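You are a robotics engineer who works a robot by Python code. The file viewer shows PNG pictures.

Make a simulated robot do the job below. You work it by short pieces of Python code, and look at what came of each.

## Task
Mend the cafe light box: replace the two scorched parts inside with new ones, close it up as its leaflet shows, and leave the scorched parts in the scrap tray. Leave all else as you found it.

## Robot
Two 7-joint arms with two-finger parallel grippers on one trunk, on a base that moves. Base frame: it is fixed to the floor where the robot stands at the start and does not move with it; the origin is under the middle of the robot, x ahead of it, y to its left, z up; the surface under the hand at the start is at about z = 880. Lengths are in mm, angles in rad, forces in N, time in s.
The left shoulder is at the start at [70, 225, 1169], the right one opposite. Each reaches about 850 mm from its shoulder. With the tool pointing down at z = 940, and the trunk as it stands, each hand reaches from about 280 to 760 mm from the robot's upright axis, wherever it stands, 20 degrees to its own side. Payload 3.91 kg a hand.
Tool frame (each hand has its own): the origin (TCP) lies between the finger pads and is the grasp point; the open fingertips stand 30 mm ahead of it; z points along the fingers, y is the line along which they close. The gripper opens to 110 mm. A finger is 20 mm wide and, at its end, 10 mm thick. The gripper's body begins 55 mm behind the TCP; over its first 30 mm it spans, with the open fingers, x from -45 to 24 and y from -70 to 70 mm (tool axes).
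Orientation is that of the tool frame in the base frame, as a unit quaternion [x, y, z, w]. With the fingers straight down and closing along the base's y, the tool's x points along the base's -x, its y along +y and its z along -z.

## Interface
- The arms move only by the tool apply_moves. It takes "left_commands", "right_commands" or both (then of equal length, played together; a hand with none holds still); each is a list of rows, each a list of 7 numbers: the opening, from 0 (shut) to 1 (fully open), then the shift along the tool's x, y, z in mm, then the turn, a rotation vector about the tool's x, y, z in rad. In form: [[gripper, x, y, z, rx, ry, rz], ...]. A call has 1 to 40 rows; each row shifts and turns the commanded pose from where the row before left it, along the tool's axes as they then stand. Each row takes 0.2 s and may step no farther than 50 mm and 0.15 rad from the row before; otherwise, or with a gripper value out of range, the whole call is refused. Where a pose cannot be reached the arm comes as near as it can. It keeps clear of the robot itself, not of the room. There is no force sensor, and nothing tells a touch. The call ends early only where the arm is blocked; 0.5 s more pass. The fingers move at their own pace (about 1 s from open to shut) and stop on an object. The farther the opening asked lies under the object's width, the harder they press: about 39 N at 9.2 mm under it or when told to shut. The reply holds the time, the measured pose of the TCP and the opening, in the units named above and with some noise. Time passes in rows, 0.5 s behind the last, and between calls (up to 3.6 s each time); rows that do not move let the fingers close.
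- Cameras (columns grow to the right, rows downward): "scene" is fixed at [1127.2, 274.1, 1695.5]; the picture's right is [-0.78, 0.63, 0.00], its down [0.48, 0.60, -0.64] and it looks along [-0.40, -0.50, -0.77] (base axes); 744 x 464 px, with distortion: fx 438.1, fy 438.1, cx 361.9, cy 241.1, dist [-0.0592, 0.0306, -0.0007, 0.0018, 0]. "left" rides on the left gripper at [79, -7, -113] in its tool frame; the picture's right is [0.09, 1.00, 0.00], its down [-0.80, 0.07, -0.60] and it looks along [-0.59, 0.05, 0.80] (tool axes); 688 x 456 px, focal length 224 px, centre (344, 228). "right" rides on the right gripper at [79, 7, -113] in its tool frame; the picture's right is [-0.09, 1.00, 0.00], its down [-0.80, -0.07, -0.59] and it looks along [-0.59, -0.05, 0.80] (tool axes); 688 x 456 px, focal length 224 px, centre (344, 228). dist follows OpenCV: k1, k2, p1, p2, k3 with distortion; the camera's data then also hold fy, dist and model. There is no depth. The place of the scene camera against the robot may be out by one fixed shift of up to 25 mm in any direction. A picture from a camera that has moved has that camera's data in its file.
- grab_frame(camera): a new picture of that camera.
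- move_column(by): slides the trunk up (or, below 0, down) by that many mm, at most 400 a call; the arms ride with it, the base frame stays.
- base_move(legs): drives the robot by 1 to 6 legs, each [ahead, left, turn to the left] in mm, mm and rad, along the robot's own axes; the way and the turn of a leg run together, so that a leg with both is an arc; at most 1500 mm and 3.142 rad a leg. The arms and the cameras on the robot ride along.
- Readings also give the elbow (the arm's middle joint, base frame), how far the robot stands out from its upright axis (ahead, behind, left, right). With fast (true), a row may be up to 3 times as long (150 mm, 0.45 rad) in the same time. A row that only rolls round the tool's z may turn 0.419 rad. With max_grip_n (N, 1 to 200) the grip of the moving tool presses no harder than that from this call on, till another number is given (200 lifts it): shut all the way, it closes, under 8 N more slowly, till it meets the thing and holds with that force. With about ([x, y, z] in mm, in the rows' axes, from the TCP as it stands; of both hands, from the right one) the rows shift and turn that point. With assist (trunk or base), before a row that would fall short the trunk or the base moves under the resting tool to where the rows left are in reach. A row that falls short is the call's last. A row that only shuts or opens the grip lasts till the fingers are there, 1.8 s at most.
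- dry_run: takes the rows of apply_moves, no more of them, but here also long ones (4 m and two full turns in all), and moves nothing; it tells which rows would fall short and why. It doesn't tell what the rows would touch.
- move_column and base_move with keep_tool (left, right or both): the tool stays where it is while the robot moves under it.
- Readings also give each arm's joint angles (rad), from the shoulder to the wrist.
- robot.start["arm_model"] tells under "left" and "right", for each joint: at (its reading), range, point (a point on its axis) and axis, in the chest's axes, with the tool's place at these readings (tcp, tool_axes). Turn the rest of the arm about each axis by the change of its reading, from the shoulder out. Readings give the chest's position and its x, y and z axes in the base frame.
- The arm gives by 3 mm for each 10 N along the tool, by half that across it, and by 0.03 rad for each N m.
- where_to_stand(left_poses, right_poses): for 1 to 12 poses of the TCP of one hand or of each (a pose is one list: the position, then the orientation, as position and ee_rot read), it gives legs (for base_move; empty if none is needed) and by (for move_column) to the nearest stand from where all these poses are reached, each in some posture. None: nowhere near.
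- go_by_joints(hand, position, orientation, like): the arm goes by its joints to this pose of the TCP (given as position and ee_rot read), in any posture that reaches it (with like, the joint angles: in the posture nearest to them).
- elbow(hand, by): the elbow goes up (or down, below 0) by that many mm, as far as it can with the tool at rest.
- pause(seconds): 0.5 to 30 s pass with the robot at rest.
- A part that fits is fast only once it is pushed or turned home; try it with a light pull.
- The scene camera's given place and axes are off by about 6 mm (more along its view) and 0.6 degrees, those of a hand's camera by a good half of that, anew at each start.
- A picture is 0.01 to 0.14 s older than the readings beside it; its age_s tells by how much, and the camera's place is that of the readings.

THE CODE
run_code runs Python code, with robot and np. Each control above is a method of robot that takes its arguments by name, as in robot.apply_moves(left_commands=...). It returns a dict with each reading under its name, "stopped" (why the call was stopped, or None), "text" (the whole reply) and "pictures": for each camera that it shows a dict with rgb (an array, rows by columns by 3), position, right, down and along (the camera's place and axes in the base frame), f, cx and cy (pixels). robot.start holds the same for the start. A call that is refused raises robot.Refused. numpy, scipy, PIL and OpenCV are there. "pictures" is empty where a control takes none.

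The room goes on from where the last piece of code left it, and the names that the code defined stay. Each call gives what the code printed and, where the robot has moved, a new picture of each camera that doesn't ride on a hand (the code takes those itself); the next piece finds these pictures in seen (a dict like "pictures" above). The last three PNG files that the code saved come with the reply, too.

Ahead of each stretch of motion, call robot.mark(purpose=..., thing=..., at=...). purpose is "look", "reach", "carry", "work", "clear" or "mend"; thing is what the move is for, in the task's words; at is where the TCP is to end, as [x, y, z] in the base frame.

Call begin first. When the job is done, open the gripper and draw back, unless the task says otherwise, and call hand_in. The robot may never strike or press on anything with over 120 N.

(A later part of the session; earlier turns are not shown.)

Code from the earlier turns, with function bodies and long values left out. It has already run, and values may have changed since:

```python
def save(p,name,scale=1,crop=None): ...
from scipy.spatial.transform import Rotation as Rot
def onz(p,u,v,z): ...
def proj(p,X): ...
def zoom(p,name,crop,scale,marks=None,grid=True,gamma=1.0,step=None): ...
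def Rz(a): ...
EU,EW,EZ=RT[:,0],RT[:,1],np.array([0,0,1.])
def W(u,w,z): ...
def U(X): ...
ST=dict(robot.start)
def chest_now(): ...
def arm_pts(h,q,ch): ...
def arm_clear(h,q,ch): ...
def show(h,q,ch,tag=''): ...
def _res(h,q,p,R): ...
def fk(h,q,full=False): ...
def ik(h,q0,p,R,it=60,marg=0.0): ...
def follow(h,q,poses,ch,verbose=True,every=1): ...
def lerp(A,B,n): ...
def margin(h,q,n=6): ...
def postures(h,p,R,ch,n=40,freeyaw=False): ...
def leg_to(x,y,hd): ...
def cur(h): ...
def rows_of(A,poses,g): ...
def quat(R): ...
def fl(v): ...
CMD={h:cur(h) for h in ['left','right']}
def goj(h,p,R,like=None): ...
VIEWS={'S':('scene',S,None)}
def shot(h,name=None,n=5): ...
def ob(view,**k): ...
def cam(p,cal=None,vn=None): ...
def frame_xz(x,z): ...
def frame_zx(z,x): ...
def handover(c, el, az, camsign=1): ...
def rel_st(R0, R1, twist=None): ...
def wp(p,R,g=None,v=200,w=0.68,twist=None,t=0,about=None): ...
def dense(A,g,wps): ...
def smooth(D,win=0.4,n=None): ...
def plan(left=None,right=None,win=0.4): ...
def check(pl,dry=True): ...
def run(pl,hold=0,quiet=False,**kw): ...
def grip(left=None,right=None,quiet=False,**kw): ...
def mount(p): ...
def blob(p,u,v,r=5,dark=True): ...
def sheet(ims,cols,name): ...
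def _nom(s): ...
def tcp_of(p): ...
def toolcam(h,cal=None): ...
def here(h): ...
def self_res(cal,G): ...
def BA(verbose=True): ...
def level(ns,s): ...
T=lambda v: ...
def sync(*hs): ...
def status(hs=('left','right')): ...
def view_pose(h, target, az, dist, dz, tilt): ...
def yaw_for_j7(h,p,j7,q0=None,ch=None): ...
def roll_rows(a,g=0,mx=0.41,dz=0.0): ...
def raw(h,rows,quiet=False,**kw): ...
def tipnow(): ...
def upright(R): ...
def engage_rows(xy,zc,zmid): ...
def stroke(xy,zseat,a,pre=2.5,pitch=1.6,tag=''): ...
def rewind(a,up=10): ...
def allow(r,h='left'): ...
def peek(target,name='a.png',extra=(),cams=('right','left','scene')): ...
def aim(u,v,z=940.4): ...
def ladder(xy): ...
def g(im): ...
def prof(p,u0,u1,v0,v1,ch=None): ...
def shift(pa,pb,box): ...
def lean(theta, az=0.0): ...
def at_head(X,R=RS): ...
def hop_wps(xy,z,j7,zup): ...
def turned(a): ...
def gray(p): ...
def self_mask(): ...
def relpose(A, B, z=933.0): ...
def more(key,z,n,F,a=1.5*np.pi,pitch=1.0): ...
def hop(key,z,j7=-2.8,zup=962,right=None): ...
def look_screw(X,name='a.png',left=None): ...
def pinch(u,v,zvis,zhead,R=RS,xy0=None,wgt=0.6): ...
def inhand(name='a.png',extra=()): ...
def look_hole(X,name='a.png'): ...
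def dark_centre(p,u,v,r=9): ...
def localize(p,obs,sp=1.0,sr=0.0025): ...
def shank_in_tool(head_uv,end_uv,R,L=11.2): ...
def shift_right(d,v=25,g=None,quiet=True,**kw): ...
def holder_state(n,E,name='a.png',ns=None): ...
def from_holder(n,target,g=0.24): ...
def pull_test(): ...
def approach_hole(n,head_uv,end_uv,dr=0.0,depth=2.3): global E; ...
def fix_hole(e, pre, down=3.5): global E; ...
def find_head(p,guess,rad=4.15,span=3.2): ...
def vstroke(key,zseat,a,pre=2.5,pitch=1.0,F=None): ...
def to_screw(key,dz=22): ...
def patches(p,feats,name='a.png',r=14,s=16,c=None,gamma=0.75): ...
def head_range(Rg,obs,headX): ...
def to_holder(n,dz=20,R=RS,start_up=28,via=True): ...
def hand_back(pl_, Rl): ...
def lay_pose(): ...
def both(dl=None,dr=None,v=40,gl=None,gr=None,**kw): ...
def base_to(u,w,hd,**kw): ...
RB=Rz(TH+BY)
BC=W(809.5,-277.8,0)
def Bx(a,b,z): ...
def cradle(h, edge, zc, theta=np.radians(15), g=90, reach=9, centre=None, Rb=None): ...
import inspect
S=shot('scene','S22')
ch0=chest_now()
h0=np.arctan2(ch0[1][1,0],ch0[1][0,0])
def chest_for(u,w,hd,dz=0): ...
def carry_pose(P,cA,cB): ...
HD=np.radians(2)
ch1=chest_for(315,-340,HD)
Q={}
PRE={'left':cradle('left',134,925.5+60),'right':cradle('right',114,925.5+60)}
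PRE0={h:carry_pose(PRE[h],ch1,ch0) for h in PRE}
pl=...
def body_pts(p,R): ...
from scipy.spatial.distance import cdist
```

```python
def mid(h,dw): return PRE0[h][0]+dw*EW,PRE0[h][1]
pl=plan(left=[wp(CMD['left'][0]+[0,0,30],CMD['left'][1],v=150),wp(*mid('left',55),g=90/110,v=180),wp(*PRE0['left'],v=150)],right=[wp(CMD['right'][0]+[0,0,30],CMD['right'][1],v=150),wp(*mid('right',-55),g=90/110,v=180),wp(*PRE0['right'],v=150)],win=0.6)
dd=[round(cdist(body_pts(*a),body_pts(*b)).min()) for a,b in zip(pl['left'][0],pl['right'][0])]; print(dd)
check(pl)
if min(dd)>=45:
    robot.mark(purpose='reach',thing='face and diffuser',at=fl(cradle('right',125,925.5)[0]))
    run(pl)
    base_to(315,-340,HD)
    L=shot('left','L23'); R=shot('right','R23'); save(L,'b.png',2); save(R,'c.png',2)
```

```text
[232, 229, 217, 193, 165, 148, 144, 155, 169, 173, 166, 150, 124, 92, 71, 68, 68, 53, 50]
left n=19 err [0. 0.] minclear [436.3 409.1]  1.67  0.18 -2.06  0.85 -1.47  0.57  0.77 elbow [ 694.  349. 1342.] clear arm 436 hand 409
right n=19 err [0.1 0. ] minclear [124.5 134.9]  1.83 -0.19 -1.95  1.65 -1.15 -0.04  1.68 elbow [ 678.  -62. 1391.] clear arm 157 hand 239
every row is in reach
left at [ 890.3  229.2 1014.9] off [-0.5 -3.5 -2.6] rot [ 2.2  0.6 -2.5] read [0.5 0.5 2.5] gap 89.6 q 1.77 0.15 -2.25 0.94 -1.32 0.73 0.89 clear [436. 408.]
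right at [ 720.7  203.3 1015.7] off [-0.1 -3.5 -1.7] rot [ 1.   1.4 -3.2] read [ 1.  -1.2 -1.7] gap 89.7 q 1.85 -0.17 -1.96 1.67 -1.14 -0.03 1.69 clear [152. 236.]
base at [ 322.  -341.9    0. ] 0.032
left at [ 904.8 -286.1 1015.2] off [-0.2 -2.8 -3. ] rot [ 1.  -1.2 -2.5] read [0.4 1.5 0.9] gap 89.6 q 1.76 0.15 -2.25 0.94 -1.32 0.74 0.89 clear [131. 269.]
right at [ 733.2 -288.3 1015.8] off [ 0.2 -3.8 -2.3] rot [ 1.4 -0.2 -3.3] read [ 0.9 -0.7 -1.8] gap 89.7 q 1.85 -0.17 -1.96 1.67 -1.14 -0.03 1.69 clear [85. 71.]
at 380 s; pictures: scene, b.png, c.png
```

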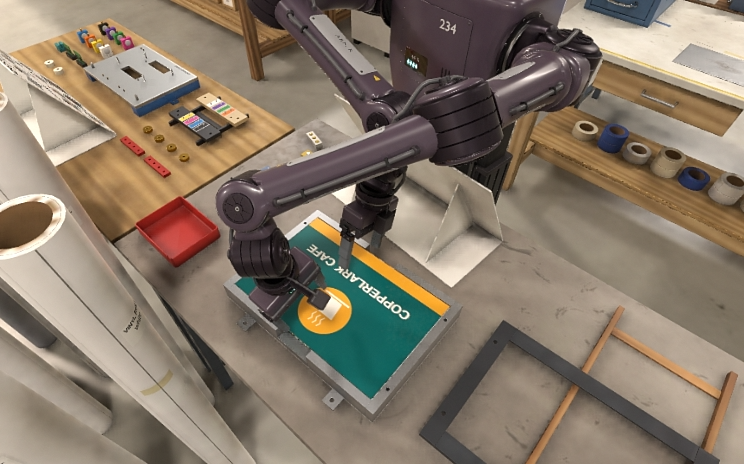

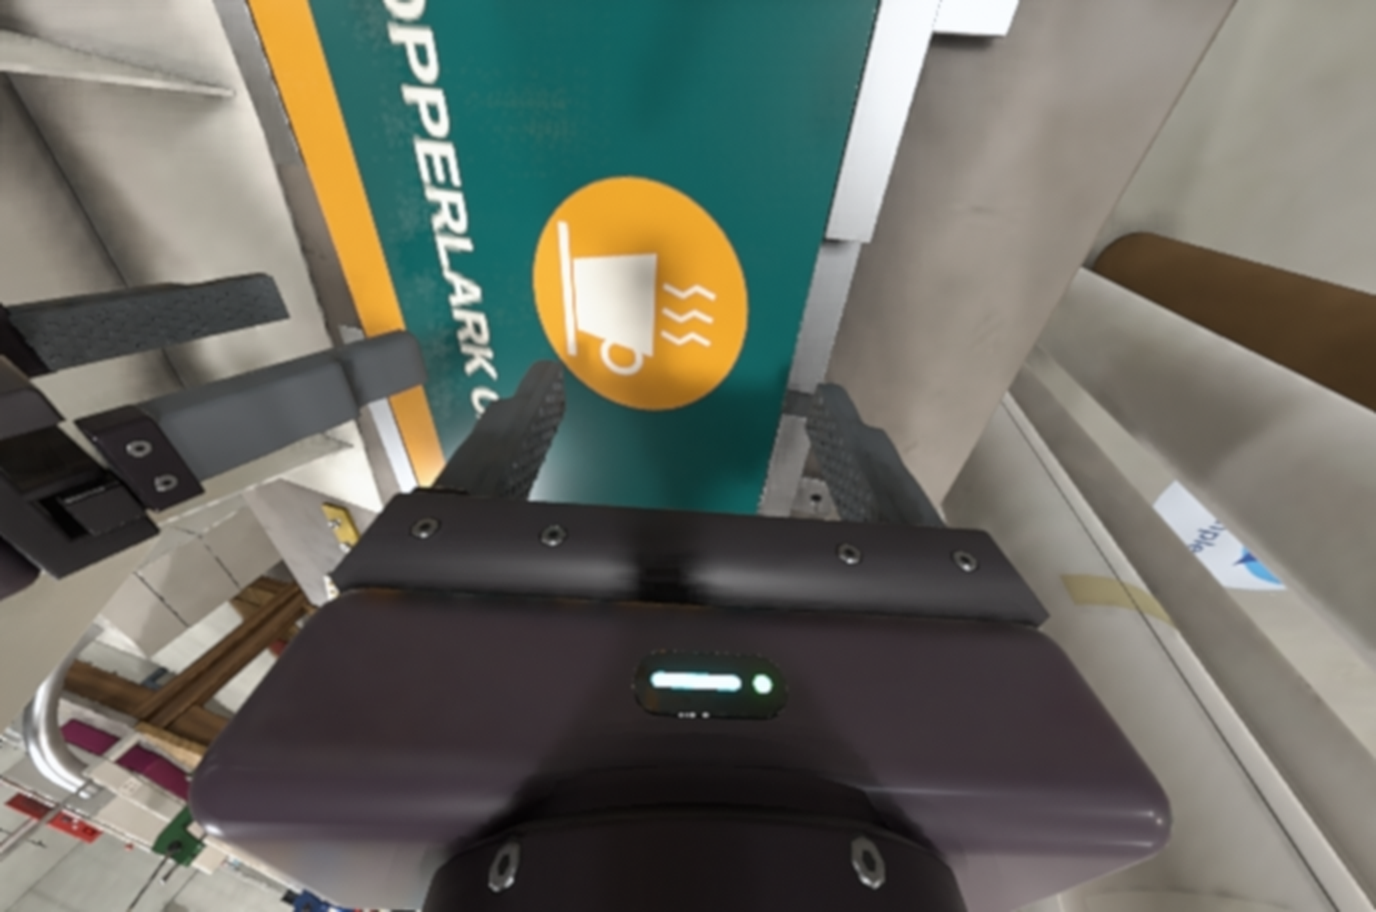

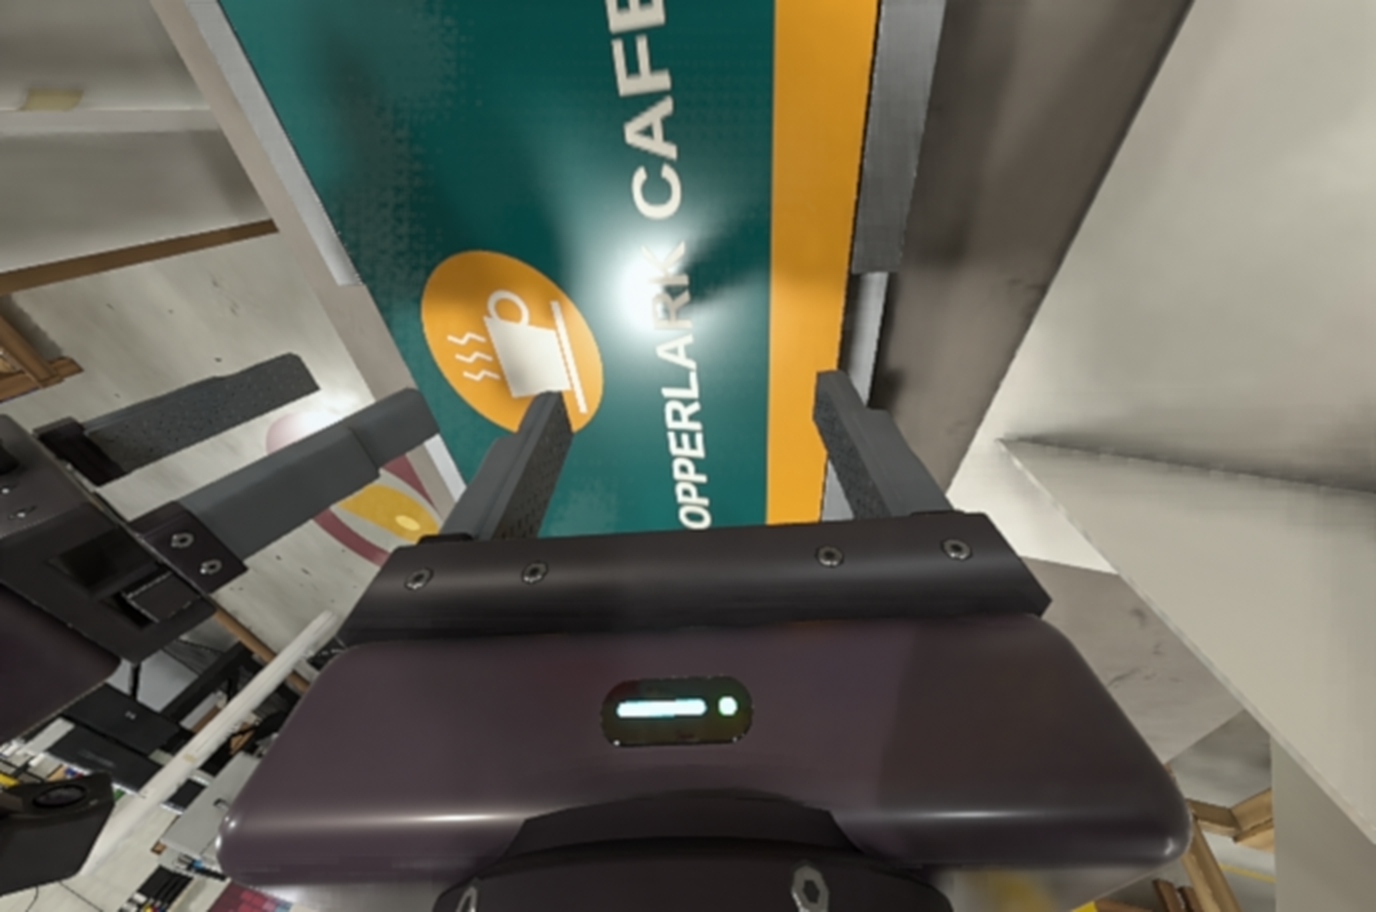

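```python
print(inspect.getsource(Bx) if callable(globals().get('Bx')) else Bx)
cl,cr=cam(L),cam(R)
def B(a,b,z): return BC+RB@np.array([a,b,0])+[0,0,z]
print(U(BC))
ml=[B(121.5,b,931.5) for b in range(-60,101,20)]+[B(a,b,932) for a in (122,138) for b in (-40,40)]+[B(138,b,907) for b in (-40,0,40)]
mr=[B(-121.5,b,931.5) for b in range(-100,61,20)]+[B(-a,b,932) for a in (122,138) for b in (-40,40)]+[B(-138,b,907) for b in (-40,0,40)]
zoom(L,'a.png',(360,90,470,240),10,proj(cl,ml),gamma=0.8)
zoom(R,'b.png',(380,100,480,250),10,proj(cr,mr),gamma=0.7)
```

```text
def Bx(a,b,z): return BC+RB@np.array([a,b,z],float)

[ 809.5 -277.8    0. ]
at 380 s; pictures: a.png, b.png
```

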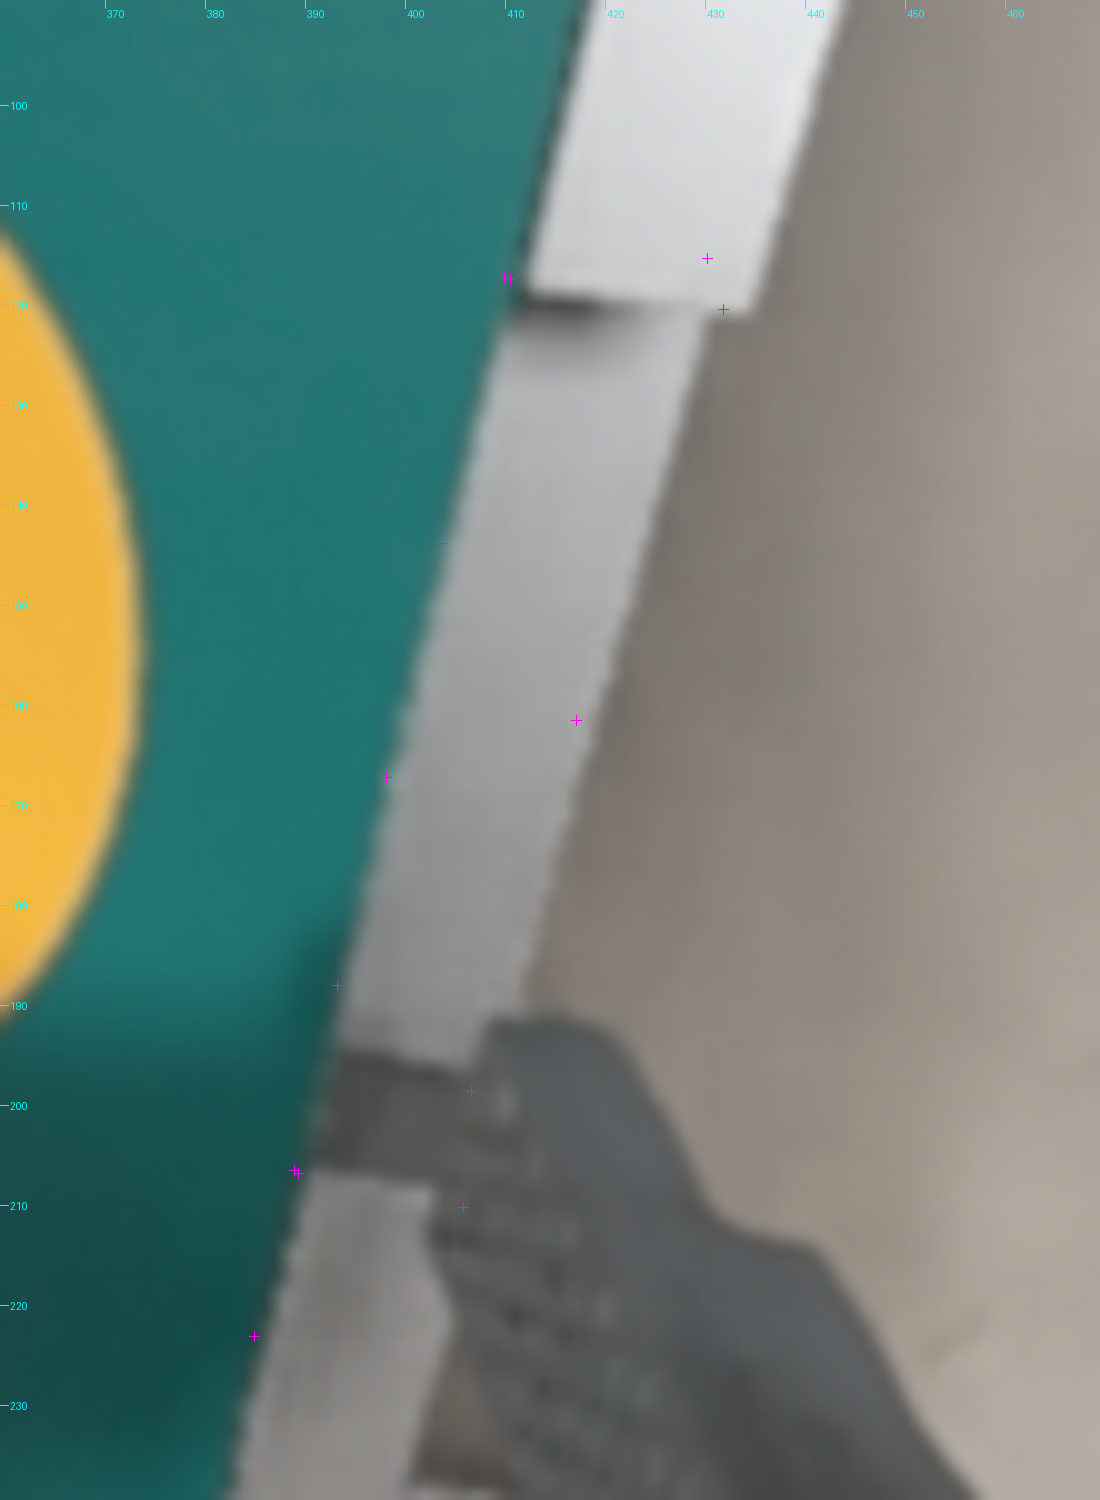

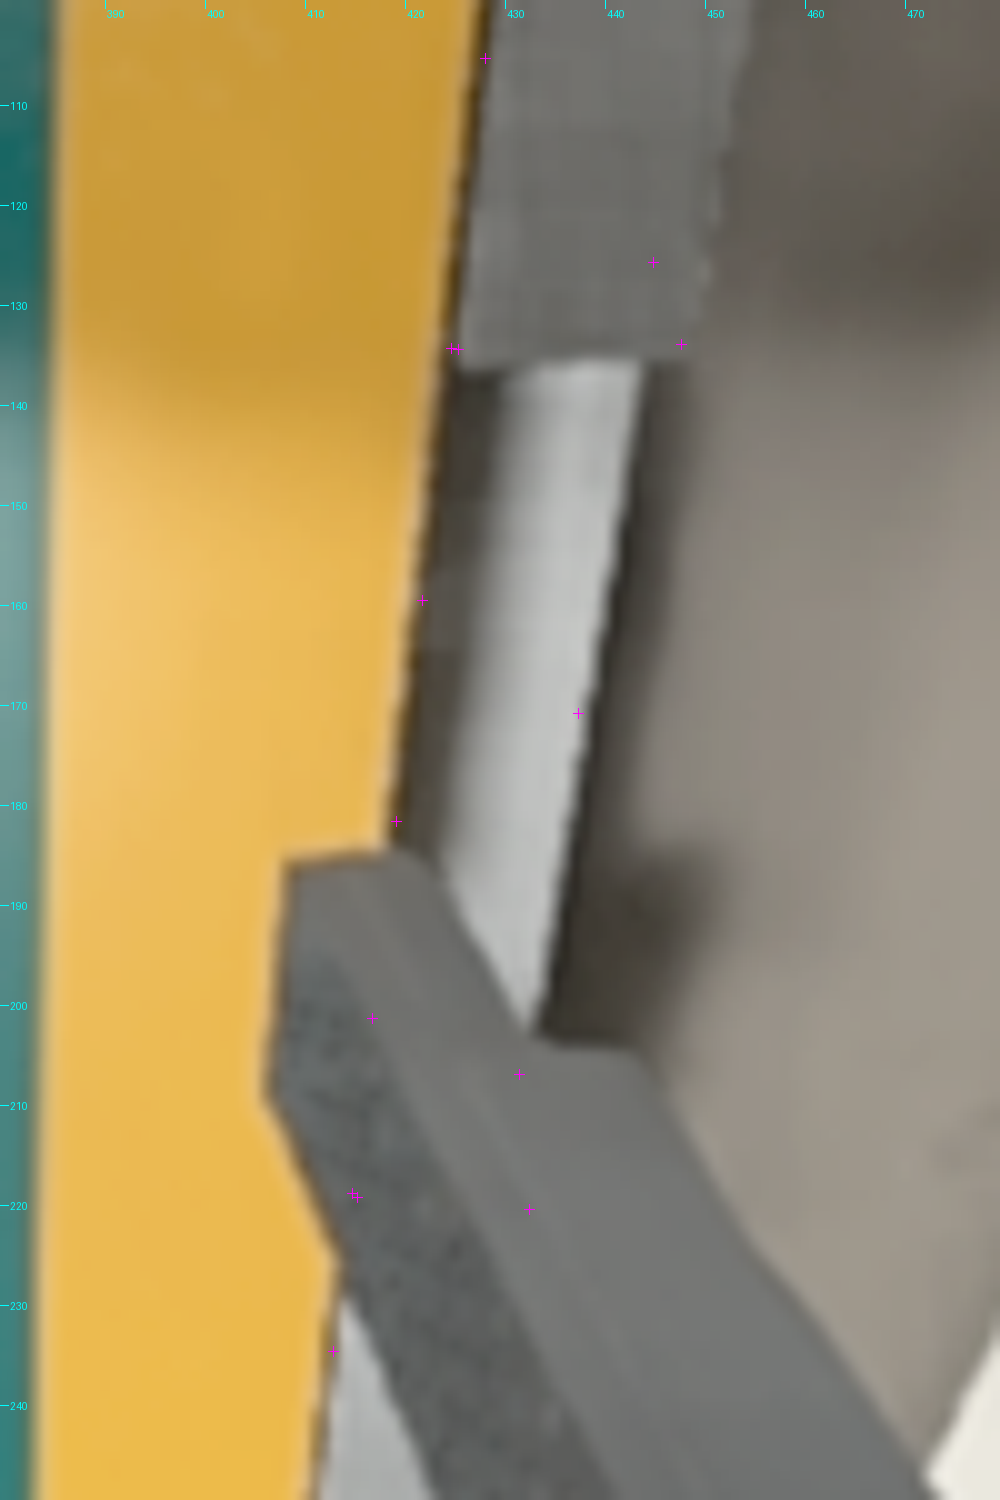

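```python
def ub(X): return (np.array(X)-BC)@RB
print('L notch corners',ub(onz(cl,412.3,118.8,932)),ub(onz(cl,434.3,121,932)),ub(onz(cl,390.5,206.3,932)))
X=onz(cl,397,207.3,932); 
for z in (900,903,906,909,912): print(z,ub(onz(cl,399,195.5,z)),ub(X))
print('L edge',[ub(onz(cl,u,v,931.5)).round(1) for u,v in [(409.3,124),(403.2,150),(396.3,180)]])
print('R corners',ub(onz(cr,425.5,136.3,932)),ub(onz(cr,448.7,135.4,932)))
print('R edge',[ub(onz(cr,u,v,931.5)).round(1) for u,v in [(423.3,136),(420.9,160),(418.3,182)]])
print(ST['left_joint angles'],ST['right_joint angles'])
zoom(S,'a.png',(265,315,320,368),24,gamma=0.8,step=5)
```

```text
L notch corners [123.5  39.3 932. ] [139.8  39.8 932. ] [122.9 -39.1 932. ]
900 [129.9 -41.5 900. ] [129.2 -38.8 932. ]
903 [129.7 -40.1 903. ] [129.2 -38.8 932. ]
906 [129.6 -38.6 906. ] [129.2 -38.8 932. ]
909 [129.4 -37.2 909. ] [129.2 -38.8 932. ]
912 [129.2 -35.8 912. ] [129.2 -38.8 932. ]
L edge [array([122.2,  35.3, 931.5]), array([122.3,  15.1, 931.5]), array([122.5, -11.8, 931.5])]
R corners [-122.3  -38.6  932. ] [-138.9  -38.9  932. ]
R edge [array([-120.6,  -38.8,  931.5]), array([-120.9,  -19.6,  931.5]), array([-120.9,    0.3,  931.5])]
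[1.765, 0.15, -2.251, 0.939, -1.318, 0.737, 0.887] [1.85, -0.173, -1.955, 1.67, -1.143, -0.031, 1.688]
at 380 s; pictures: a.png
```

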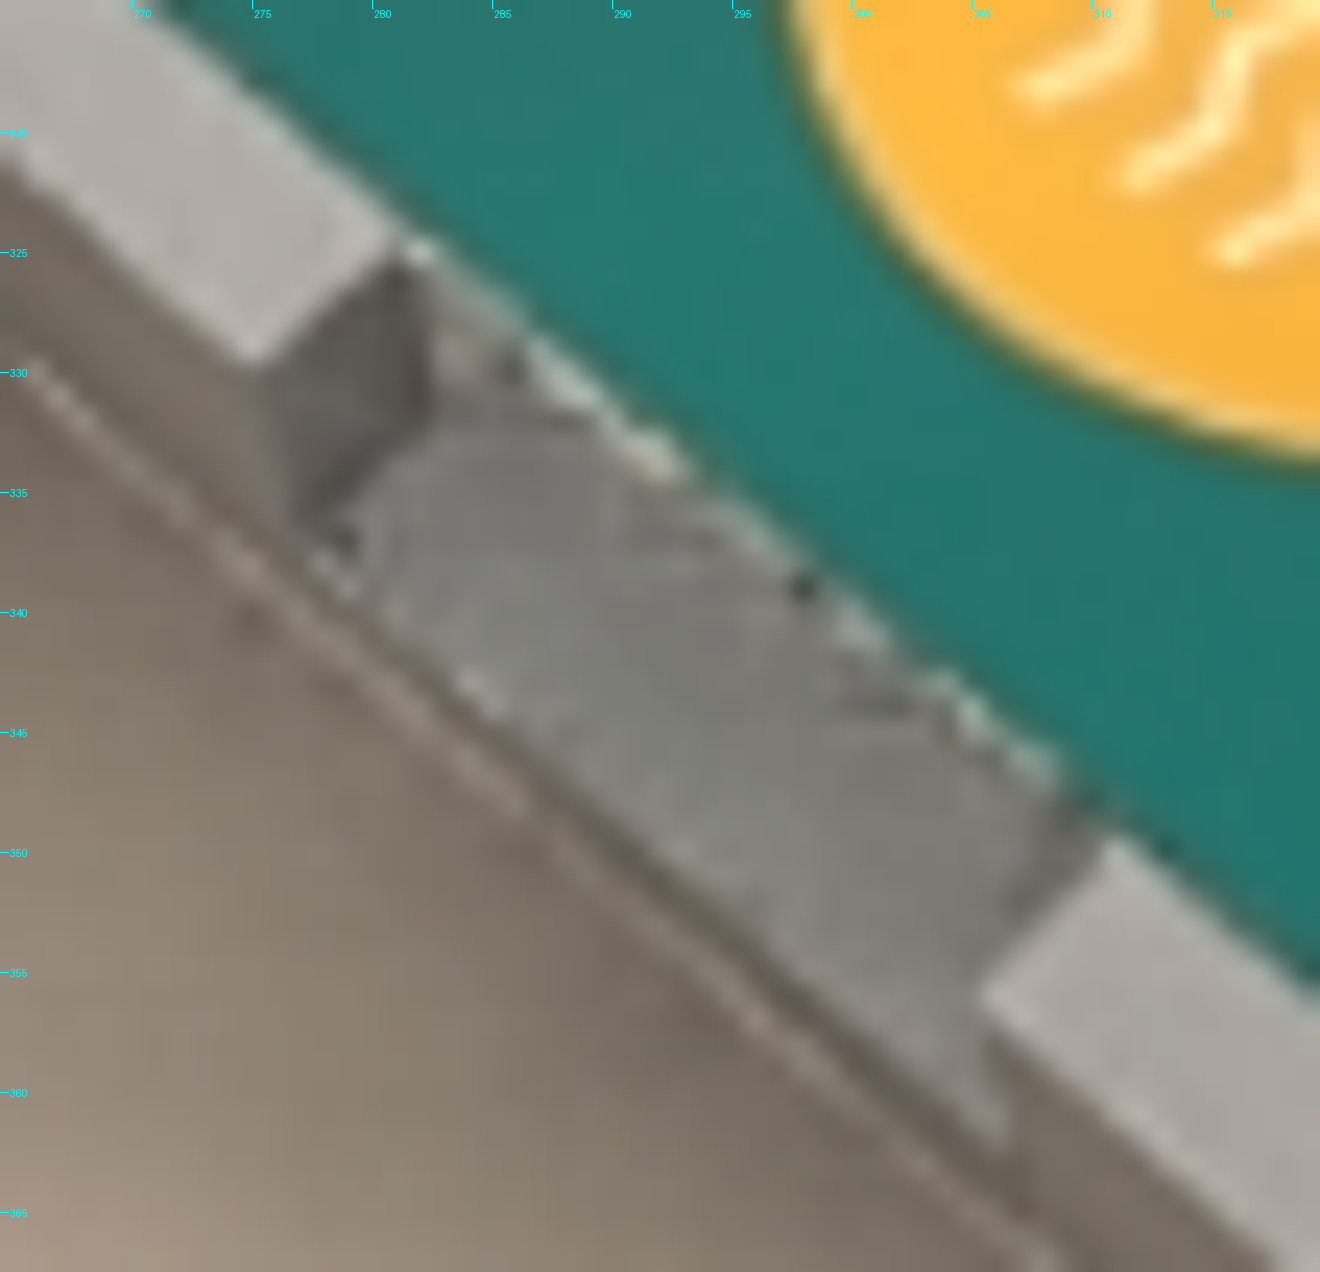

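```python
def here_avg(h,n=6):
    P=[here(h) for _ in range(n)]
    return np.mean([p for p,_ in P],0),Rot.from_matrix(np.array([R for _,R in P])).mean().as_matrix()
for h in ('left','right'):
    print([U(here(h)[0]) for _ in range(3)]); CMD[h]=here_avg(h)
SC=B(0.75,0.2,0)
def cr_(h,edge,zc,reach=11,**k): return cradle(h,edge,zc,reach=reach,centre=SC,**k)
pl=plan(left=[wp(*cr_('left',130,925.5+28),v=110),wp(*cr_('left',129,925.5),v=60)],right=[wp(*cr_('right',130,925.5+28),v=110),wp(*cr_('right',129,925.5),v=60)])
check(pl)
run(pl)
L=shot('left','L24'); R=shot('right','R24'); 
cl,cr=cam(L),cam(R)
sheet([zoom(L,None,(330,140,490,280),6,gamma=0.8),zoom(R,None,(330,140,490,280),6,gamma=0.7)],2,'a.png')
save(L,'b.png',2); save(R,'c.png',2)
```

```text
[array([ 904.8, -286.1, 1015.2]), array([ 904.8, -286.1, 1015.2]), array([ 904.8, -286.1, 1015.2])]
[array([ 733.2, -288.3, 1015.8]), array([ 733.2, -288.3, 1015.8]), array([ 733.2, -288.3, 1015.8])]
left n=6 err [0. 0.] minclear [114.6 242.8]  1.64  0.16 -2.26  0.91 -1.22  0.67  0.91 elbow [ 728. -142. 1325.] clear arm 115 hand 243
right n=6 err [0. 0.] minclear [57.  68.9]  1.73 -0.25 -2.06  1.61 -1.07 -0.12  1.70 elbow [ 655. -527. 1354.] clear arm 57 hand 69
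every row is in reach
left at [ 899.5 -276.1  957.3] off [-1.2  0.5  1.8] rot [ 0.3 -1.3  2.8] read [1.1 0.6 0.8] gap 89.6 q 1.65 0.17 -2.25 0.92 -1.24 0.66 0.91 clear [115. 245.]
right at [ 720.2 -277.   955.4] off [ 0.4  1.6 -0.1] rot [-0.7  2.2 -0.6] read [ 0.8 -1.4 -0.2] gap 89.7 q 1.70 -0.23 -2.02 1.60 -1.12 -0.16 1.67 clear [61. 72.]
at 381 s; pictures: scene, a.png, b.png, c.png
```

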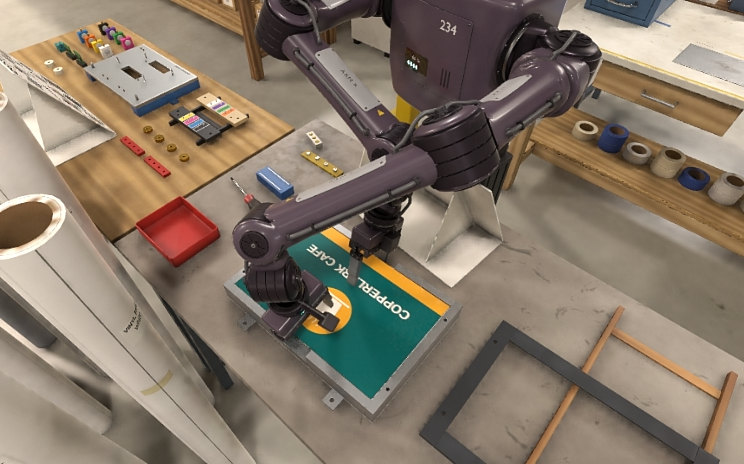

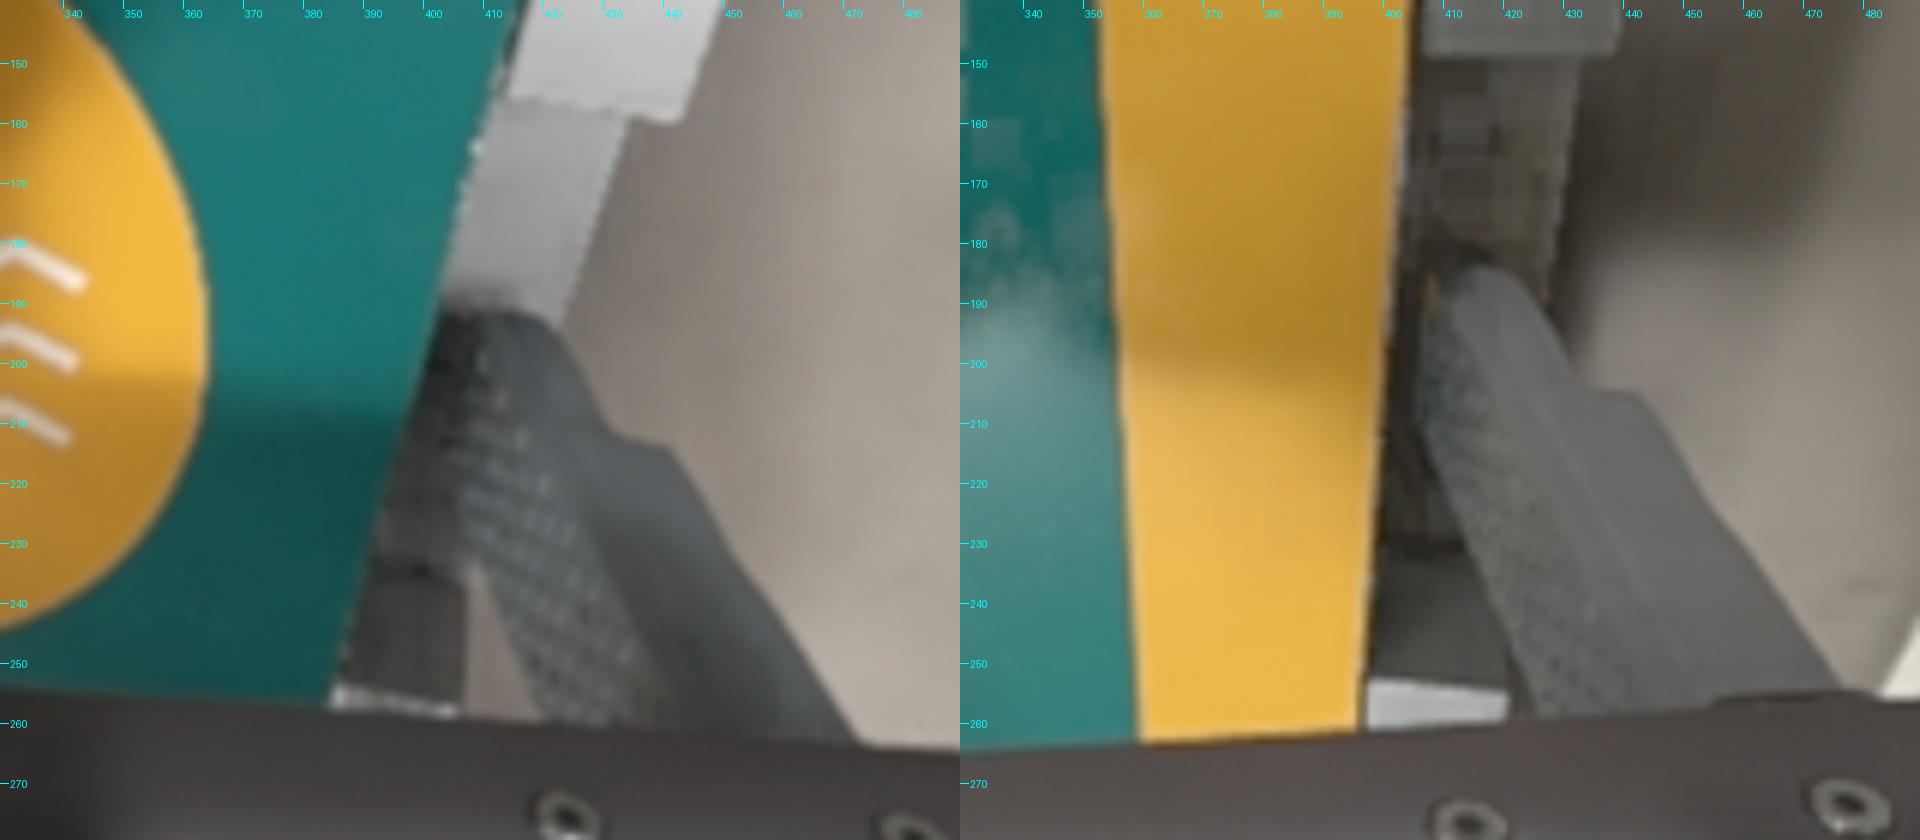

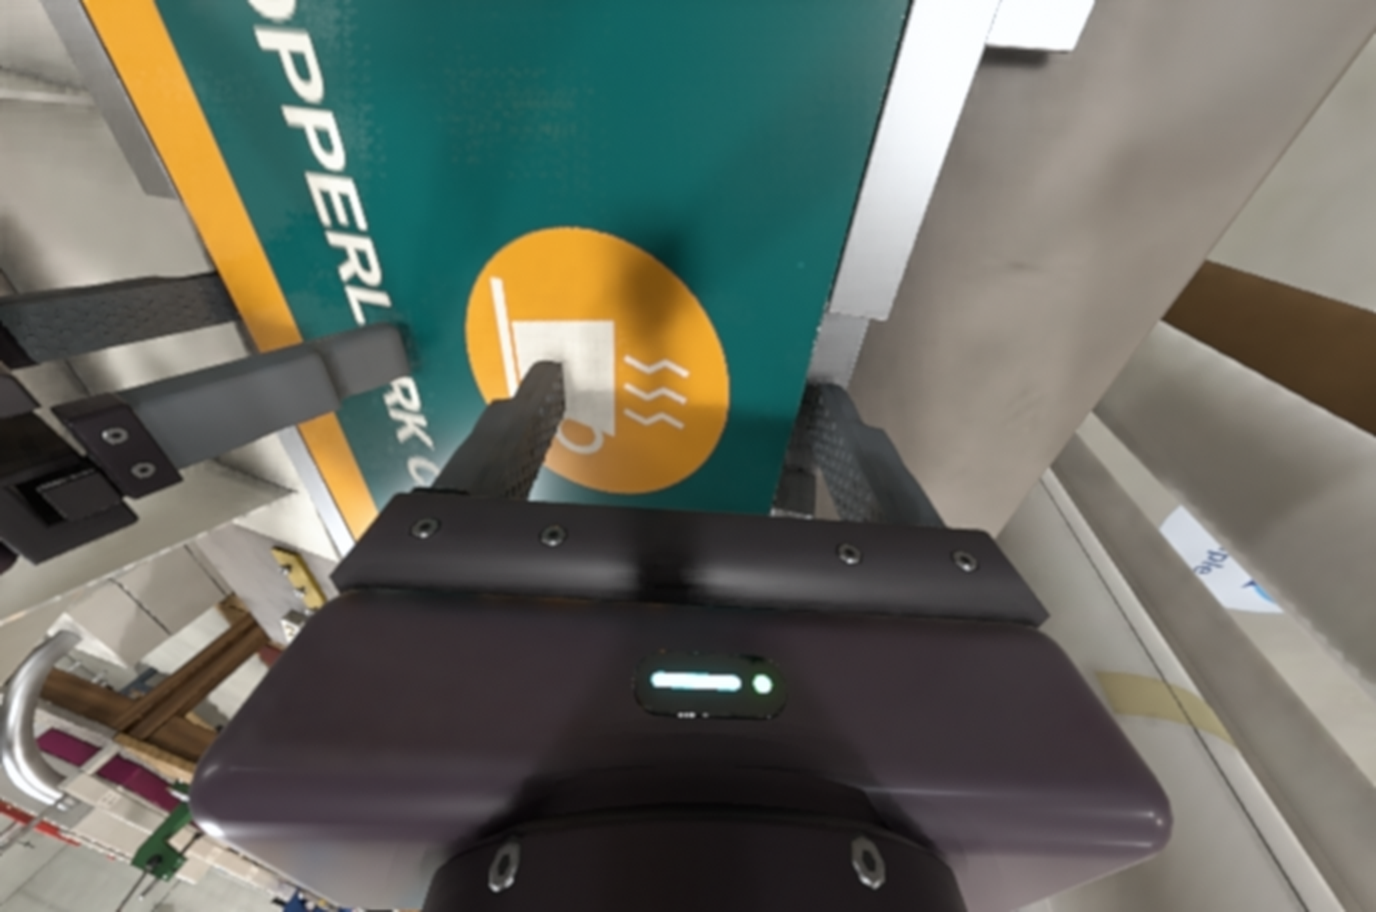

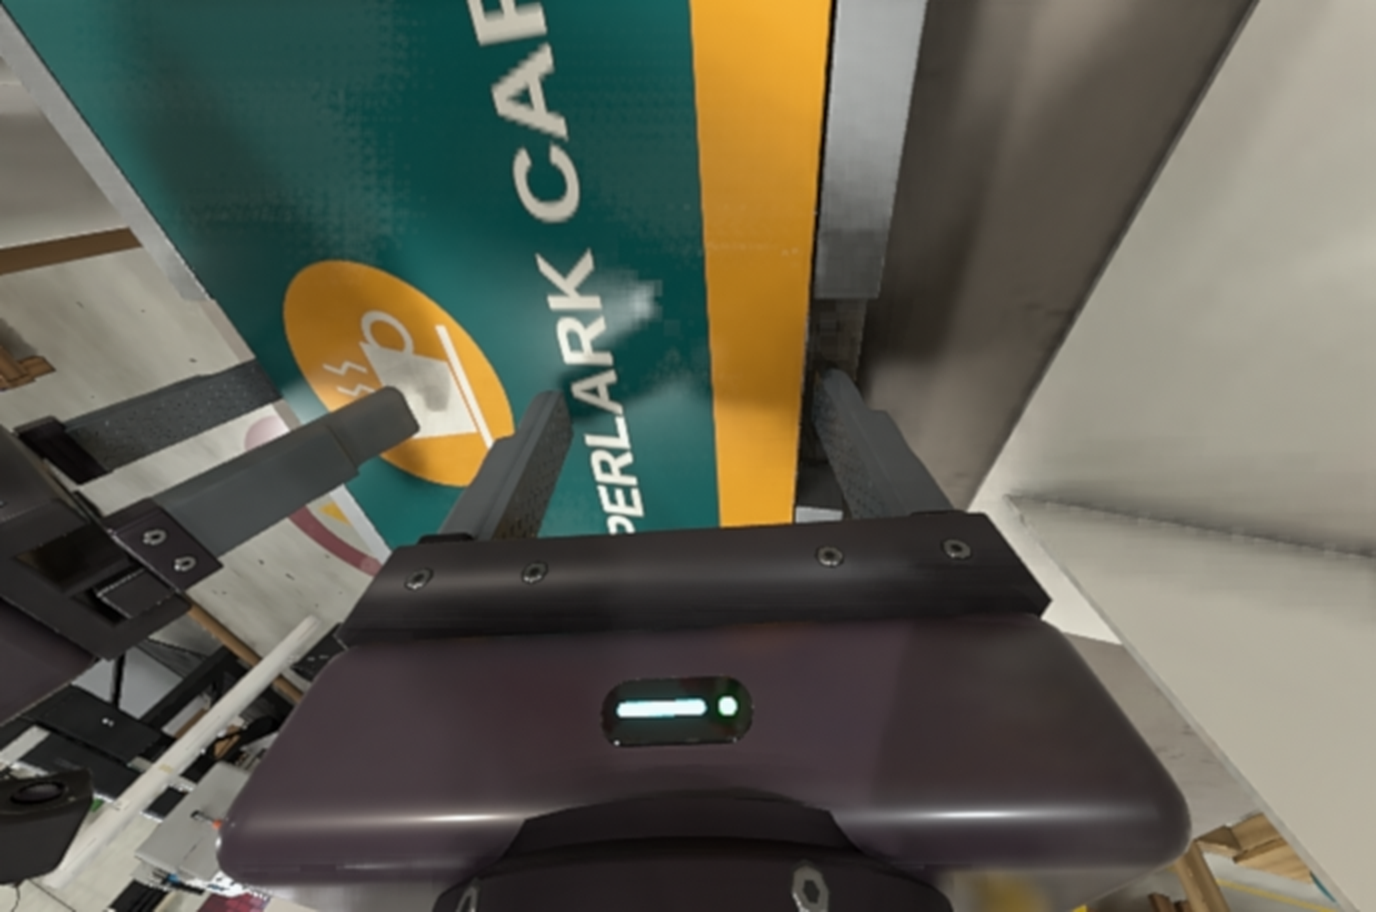

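```python
def ub(X): return ((np.array(X)-BC)@RB).round(1)
print('L notch',ub(onz(cl,414.5,155.3,932)),ub(onz(cl,442.5,159.5,932)),ub(onz(cl,385.5,253.8,932)))
print('L edge',[ub(onz(cl,u,v,931.5)) for u,v in [(409,163),(402.3,190),(391,230)]])
print('L floor',[(z,ub(onz(cl,397,233.5,z))) for z in (903,906,909)])
print('R notch',ub(onz(cr,406.7,148.6,932)),ub(onz(cr,438.5,148.6,932)),ub(onz(cr,397.3,252.3,932)),ub(onz(cr,420.5,254.5,932)))
print('R edge',[ub(onz(cr,u,v,931.5)) for u,v in [(403.7,150),(400,200),(396.3,250)]])
print('R floor',[(z,ub(onz(cr,407,230.5,z))) for z in (903,906,909)])
for h,p in (('left',L),('right',R)):
    P,Rr=tcp_of(p); print(h,'TCP',ub(P),[ub(P+Rr@np.array([0,y,30])) for y in (45,-45)])
```

```text
L notch [122.7  39.5 932. ] [138.5  39.8 932. ] [121.7 -39.9 932. ]
L edge [array([120.8,  34.3, 931.5]), array([121.2,  16.3, 931.5]), array([121. , -16.6, 931.5])]
L floor [(903, array([128.6, -38.5, 903. ])), (906, array([128.3, -36.4, 906. ])), (909, array([128. , -34.3, 909. ]))]
R notch [-122.6  -37.6  932. ] [-139.3  -37.5  932. ] [-121.9   41.8  932. ] [-138.9   41.4  932. ]
R edge [array([-121. ,  -36.6,  931.5]), array([-121. ,   -4.1,  931.5]), array([-121. ,   40. ,  931.5])]
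R floor [(903, array([-128. ,   41.9,  903. ])), (906, array([-128. ,   39.6,  906. ])), (909, array([-127.9,   37.3,  909. ]))]
left TCP [ 90.    0.7 957.3] [array([125.8,   0.9, 916.7]), array([ 38.8,   0.6, 939.9])]
right TCP [-89.3   1.8 955.4] [array([-125.1,    1.8,  914.9]), array([-38.1,   1.8, 938. ])]
at 381 s; pictures: none, as the robot has not moved
```

```python
EA=RB[:,0]; EB=RB[:,1]
robot.mark(purpose='reach',thing='face and diffuser',at=fl(CMD['right'][0]+EA*11.4))
both(-EA*11.7-EZ*1.2,EA*11.4,v=20)
SHEET_GRIP={h:CMD[h] for h in CMD}
L=shot('left','LS0'); R=shot('right','RS0'); S=shot('scene','SS0')
sheet([zoom(L,None,(330,140,490,280),6,gamma=0.8),zoom(R,None,(330,140,490,280),6,gamma=0.7)],2,'a.png')
```

```text
left at [ 891.2 -275.5  954.7] off [2.2 1.2 0.4] rot [  2.5 -10.9   2.7] read [1.1 0.4 2.1] gap 91.0 q 1.66 0.21 -2.21 1.00 -1.23 0.60 0.95 clear [116. 237.]
right at [ 726.9 -275.7  954.3] off [-4.3  2.7 -1.2] rot [-2.1 14.9  4.5] read [ 1.2 -1.1 -2. ] gap 90.5 q 1.69 -0.23 -2.02 1.57 -1.11 -0.14 1.63 clear [69. 78.]
at 383 s; pictures: scene, a.png
```

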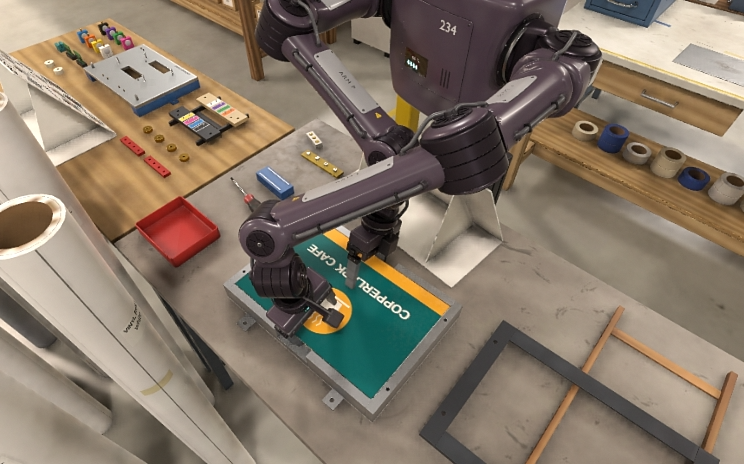

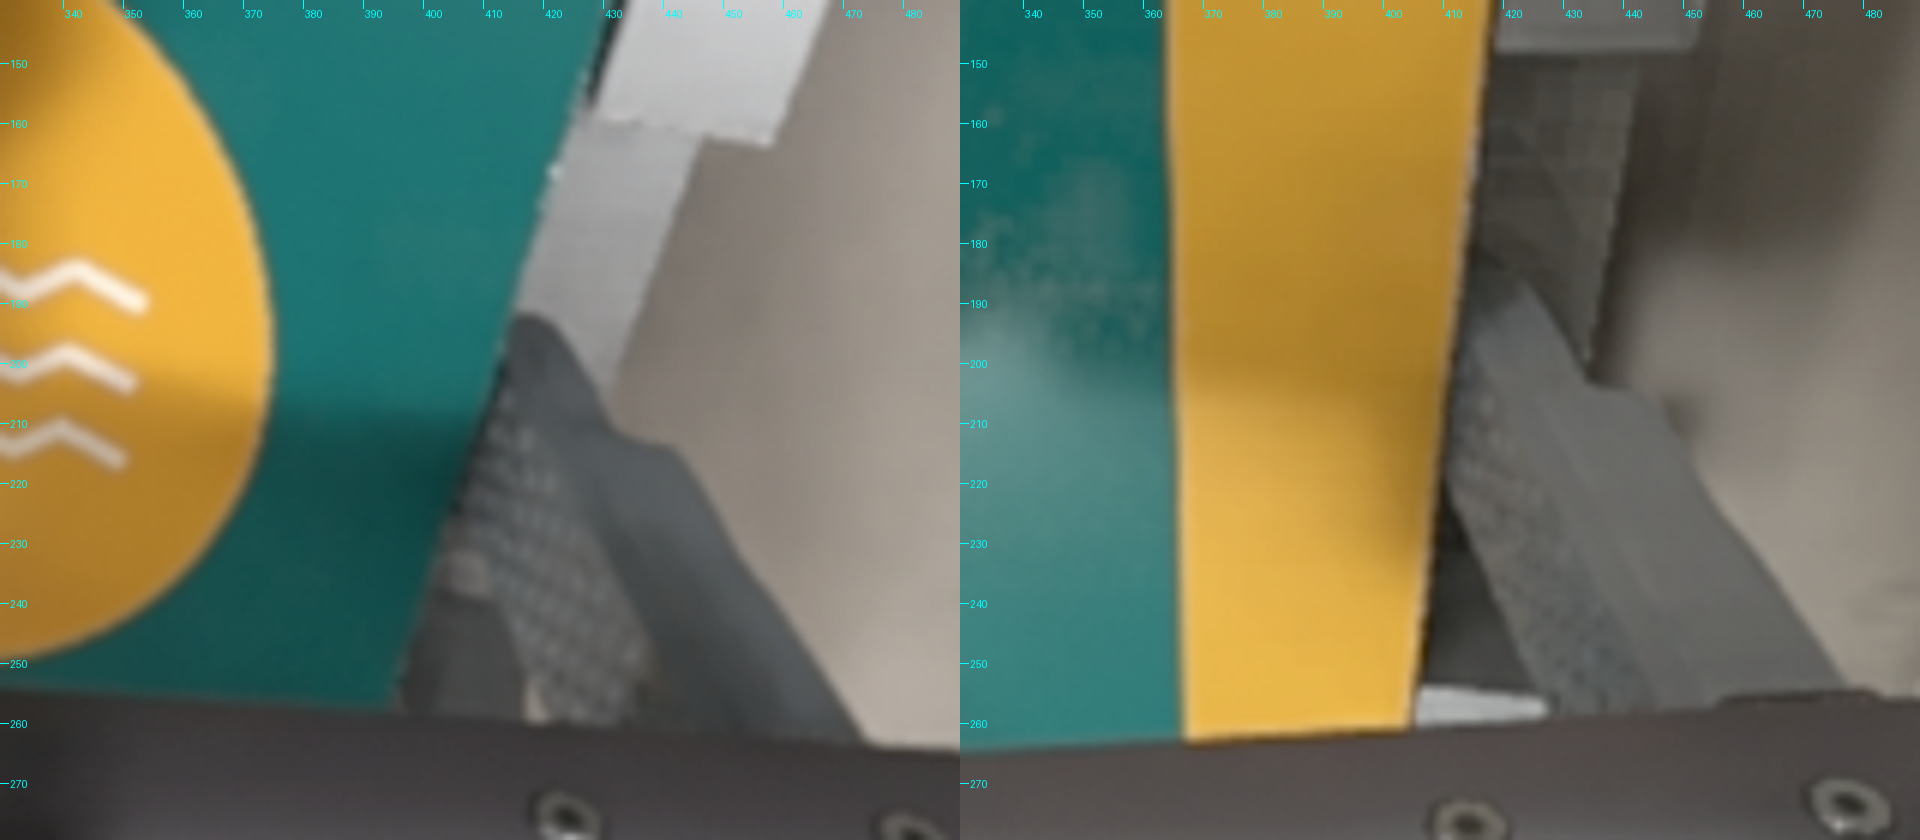

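```python
robot.mark(purpose='carry',thing='face and diffuser',at=fl(W(727,202,935)))
pl=plan(left=[wp(CMD['left'][0]-EA*1.0+EZ*1,CMD['left'][1],v=10),wp(CMD['left'][0]-EA*1.0+EZ*22,CMD['left'][1],v=25)],right=[wp(CMD['right'][0]+EA*1.0+EZ*1,CMD['right'][1],v=10),wp(CMD['right'][0]+EA*1.0+EZ*22,CMD['right'][1],v=25)])
run(pl)
L=shot('left','LS1'); R=shot('right','RS1'); S=shot('scene','SS1')
sheet([zoom(L,None,(200,0,520,280),3,gamma=0.8),zoom(R,None,(200,0,520,280),3,gamma=0.7)],2,'a.png')
zoom(S,'b.png',(210,200,480,430),5,gamma=0.8)
```

```text
left at [ 889.7 -275.7  978. ] off [1.7 1.  1.7] rot [ -0.6 -11.9   3.6] read [1.5 1.1 0.2] gap 91.3 q 1.70 0.23 -2.19 1.04 -1.26 0.60 0.95 clear [122. 242.]
right at [ 727.4 -276.9  974.5] off [-4.8  1.5 -3. ] rot [-2.5 15.9  5.1] read [ 0.   0.8 -1.3] gap 91.1 q 1.72 -0.21 -1.98 1.60 -1.15 -0.11 1.64 clear [72. 84.]
at 384 s; pictures: scene, a.png, b.png
```

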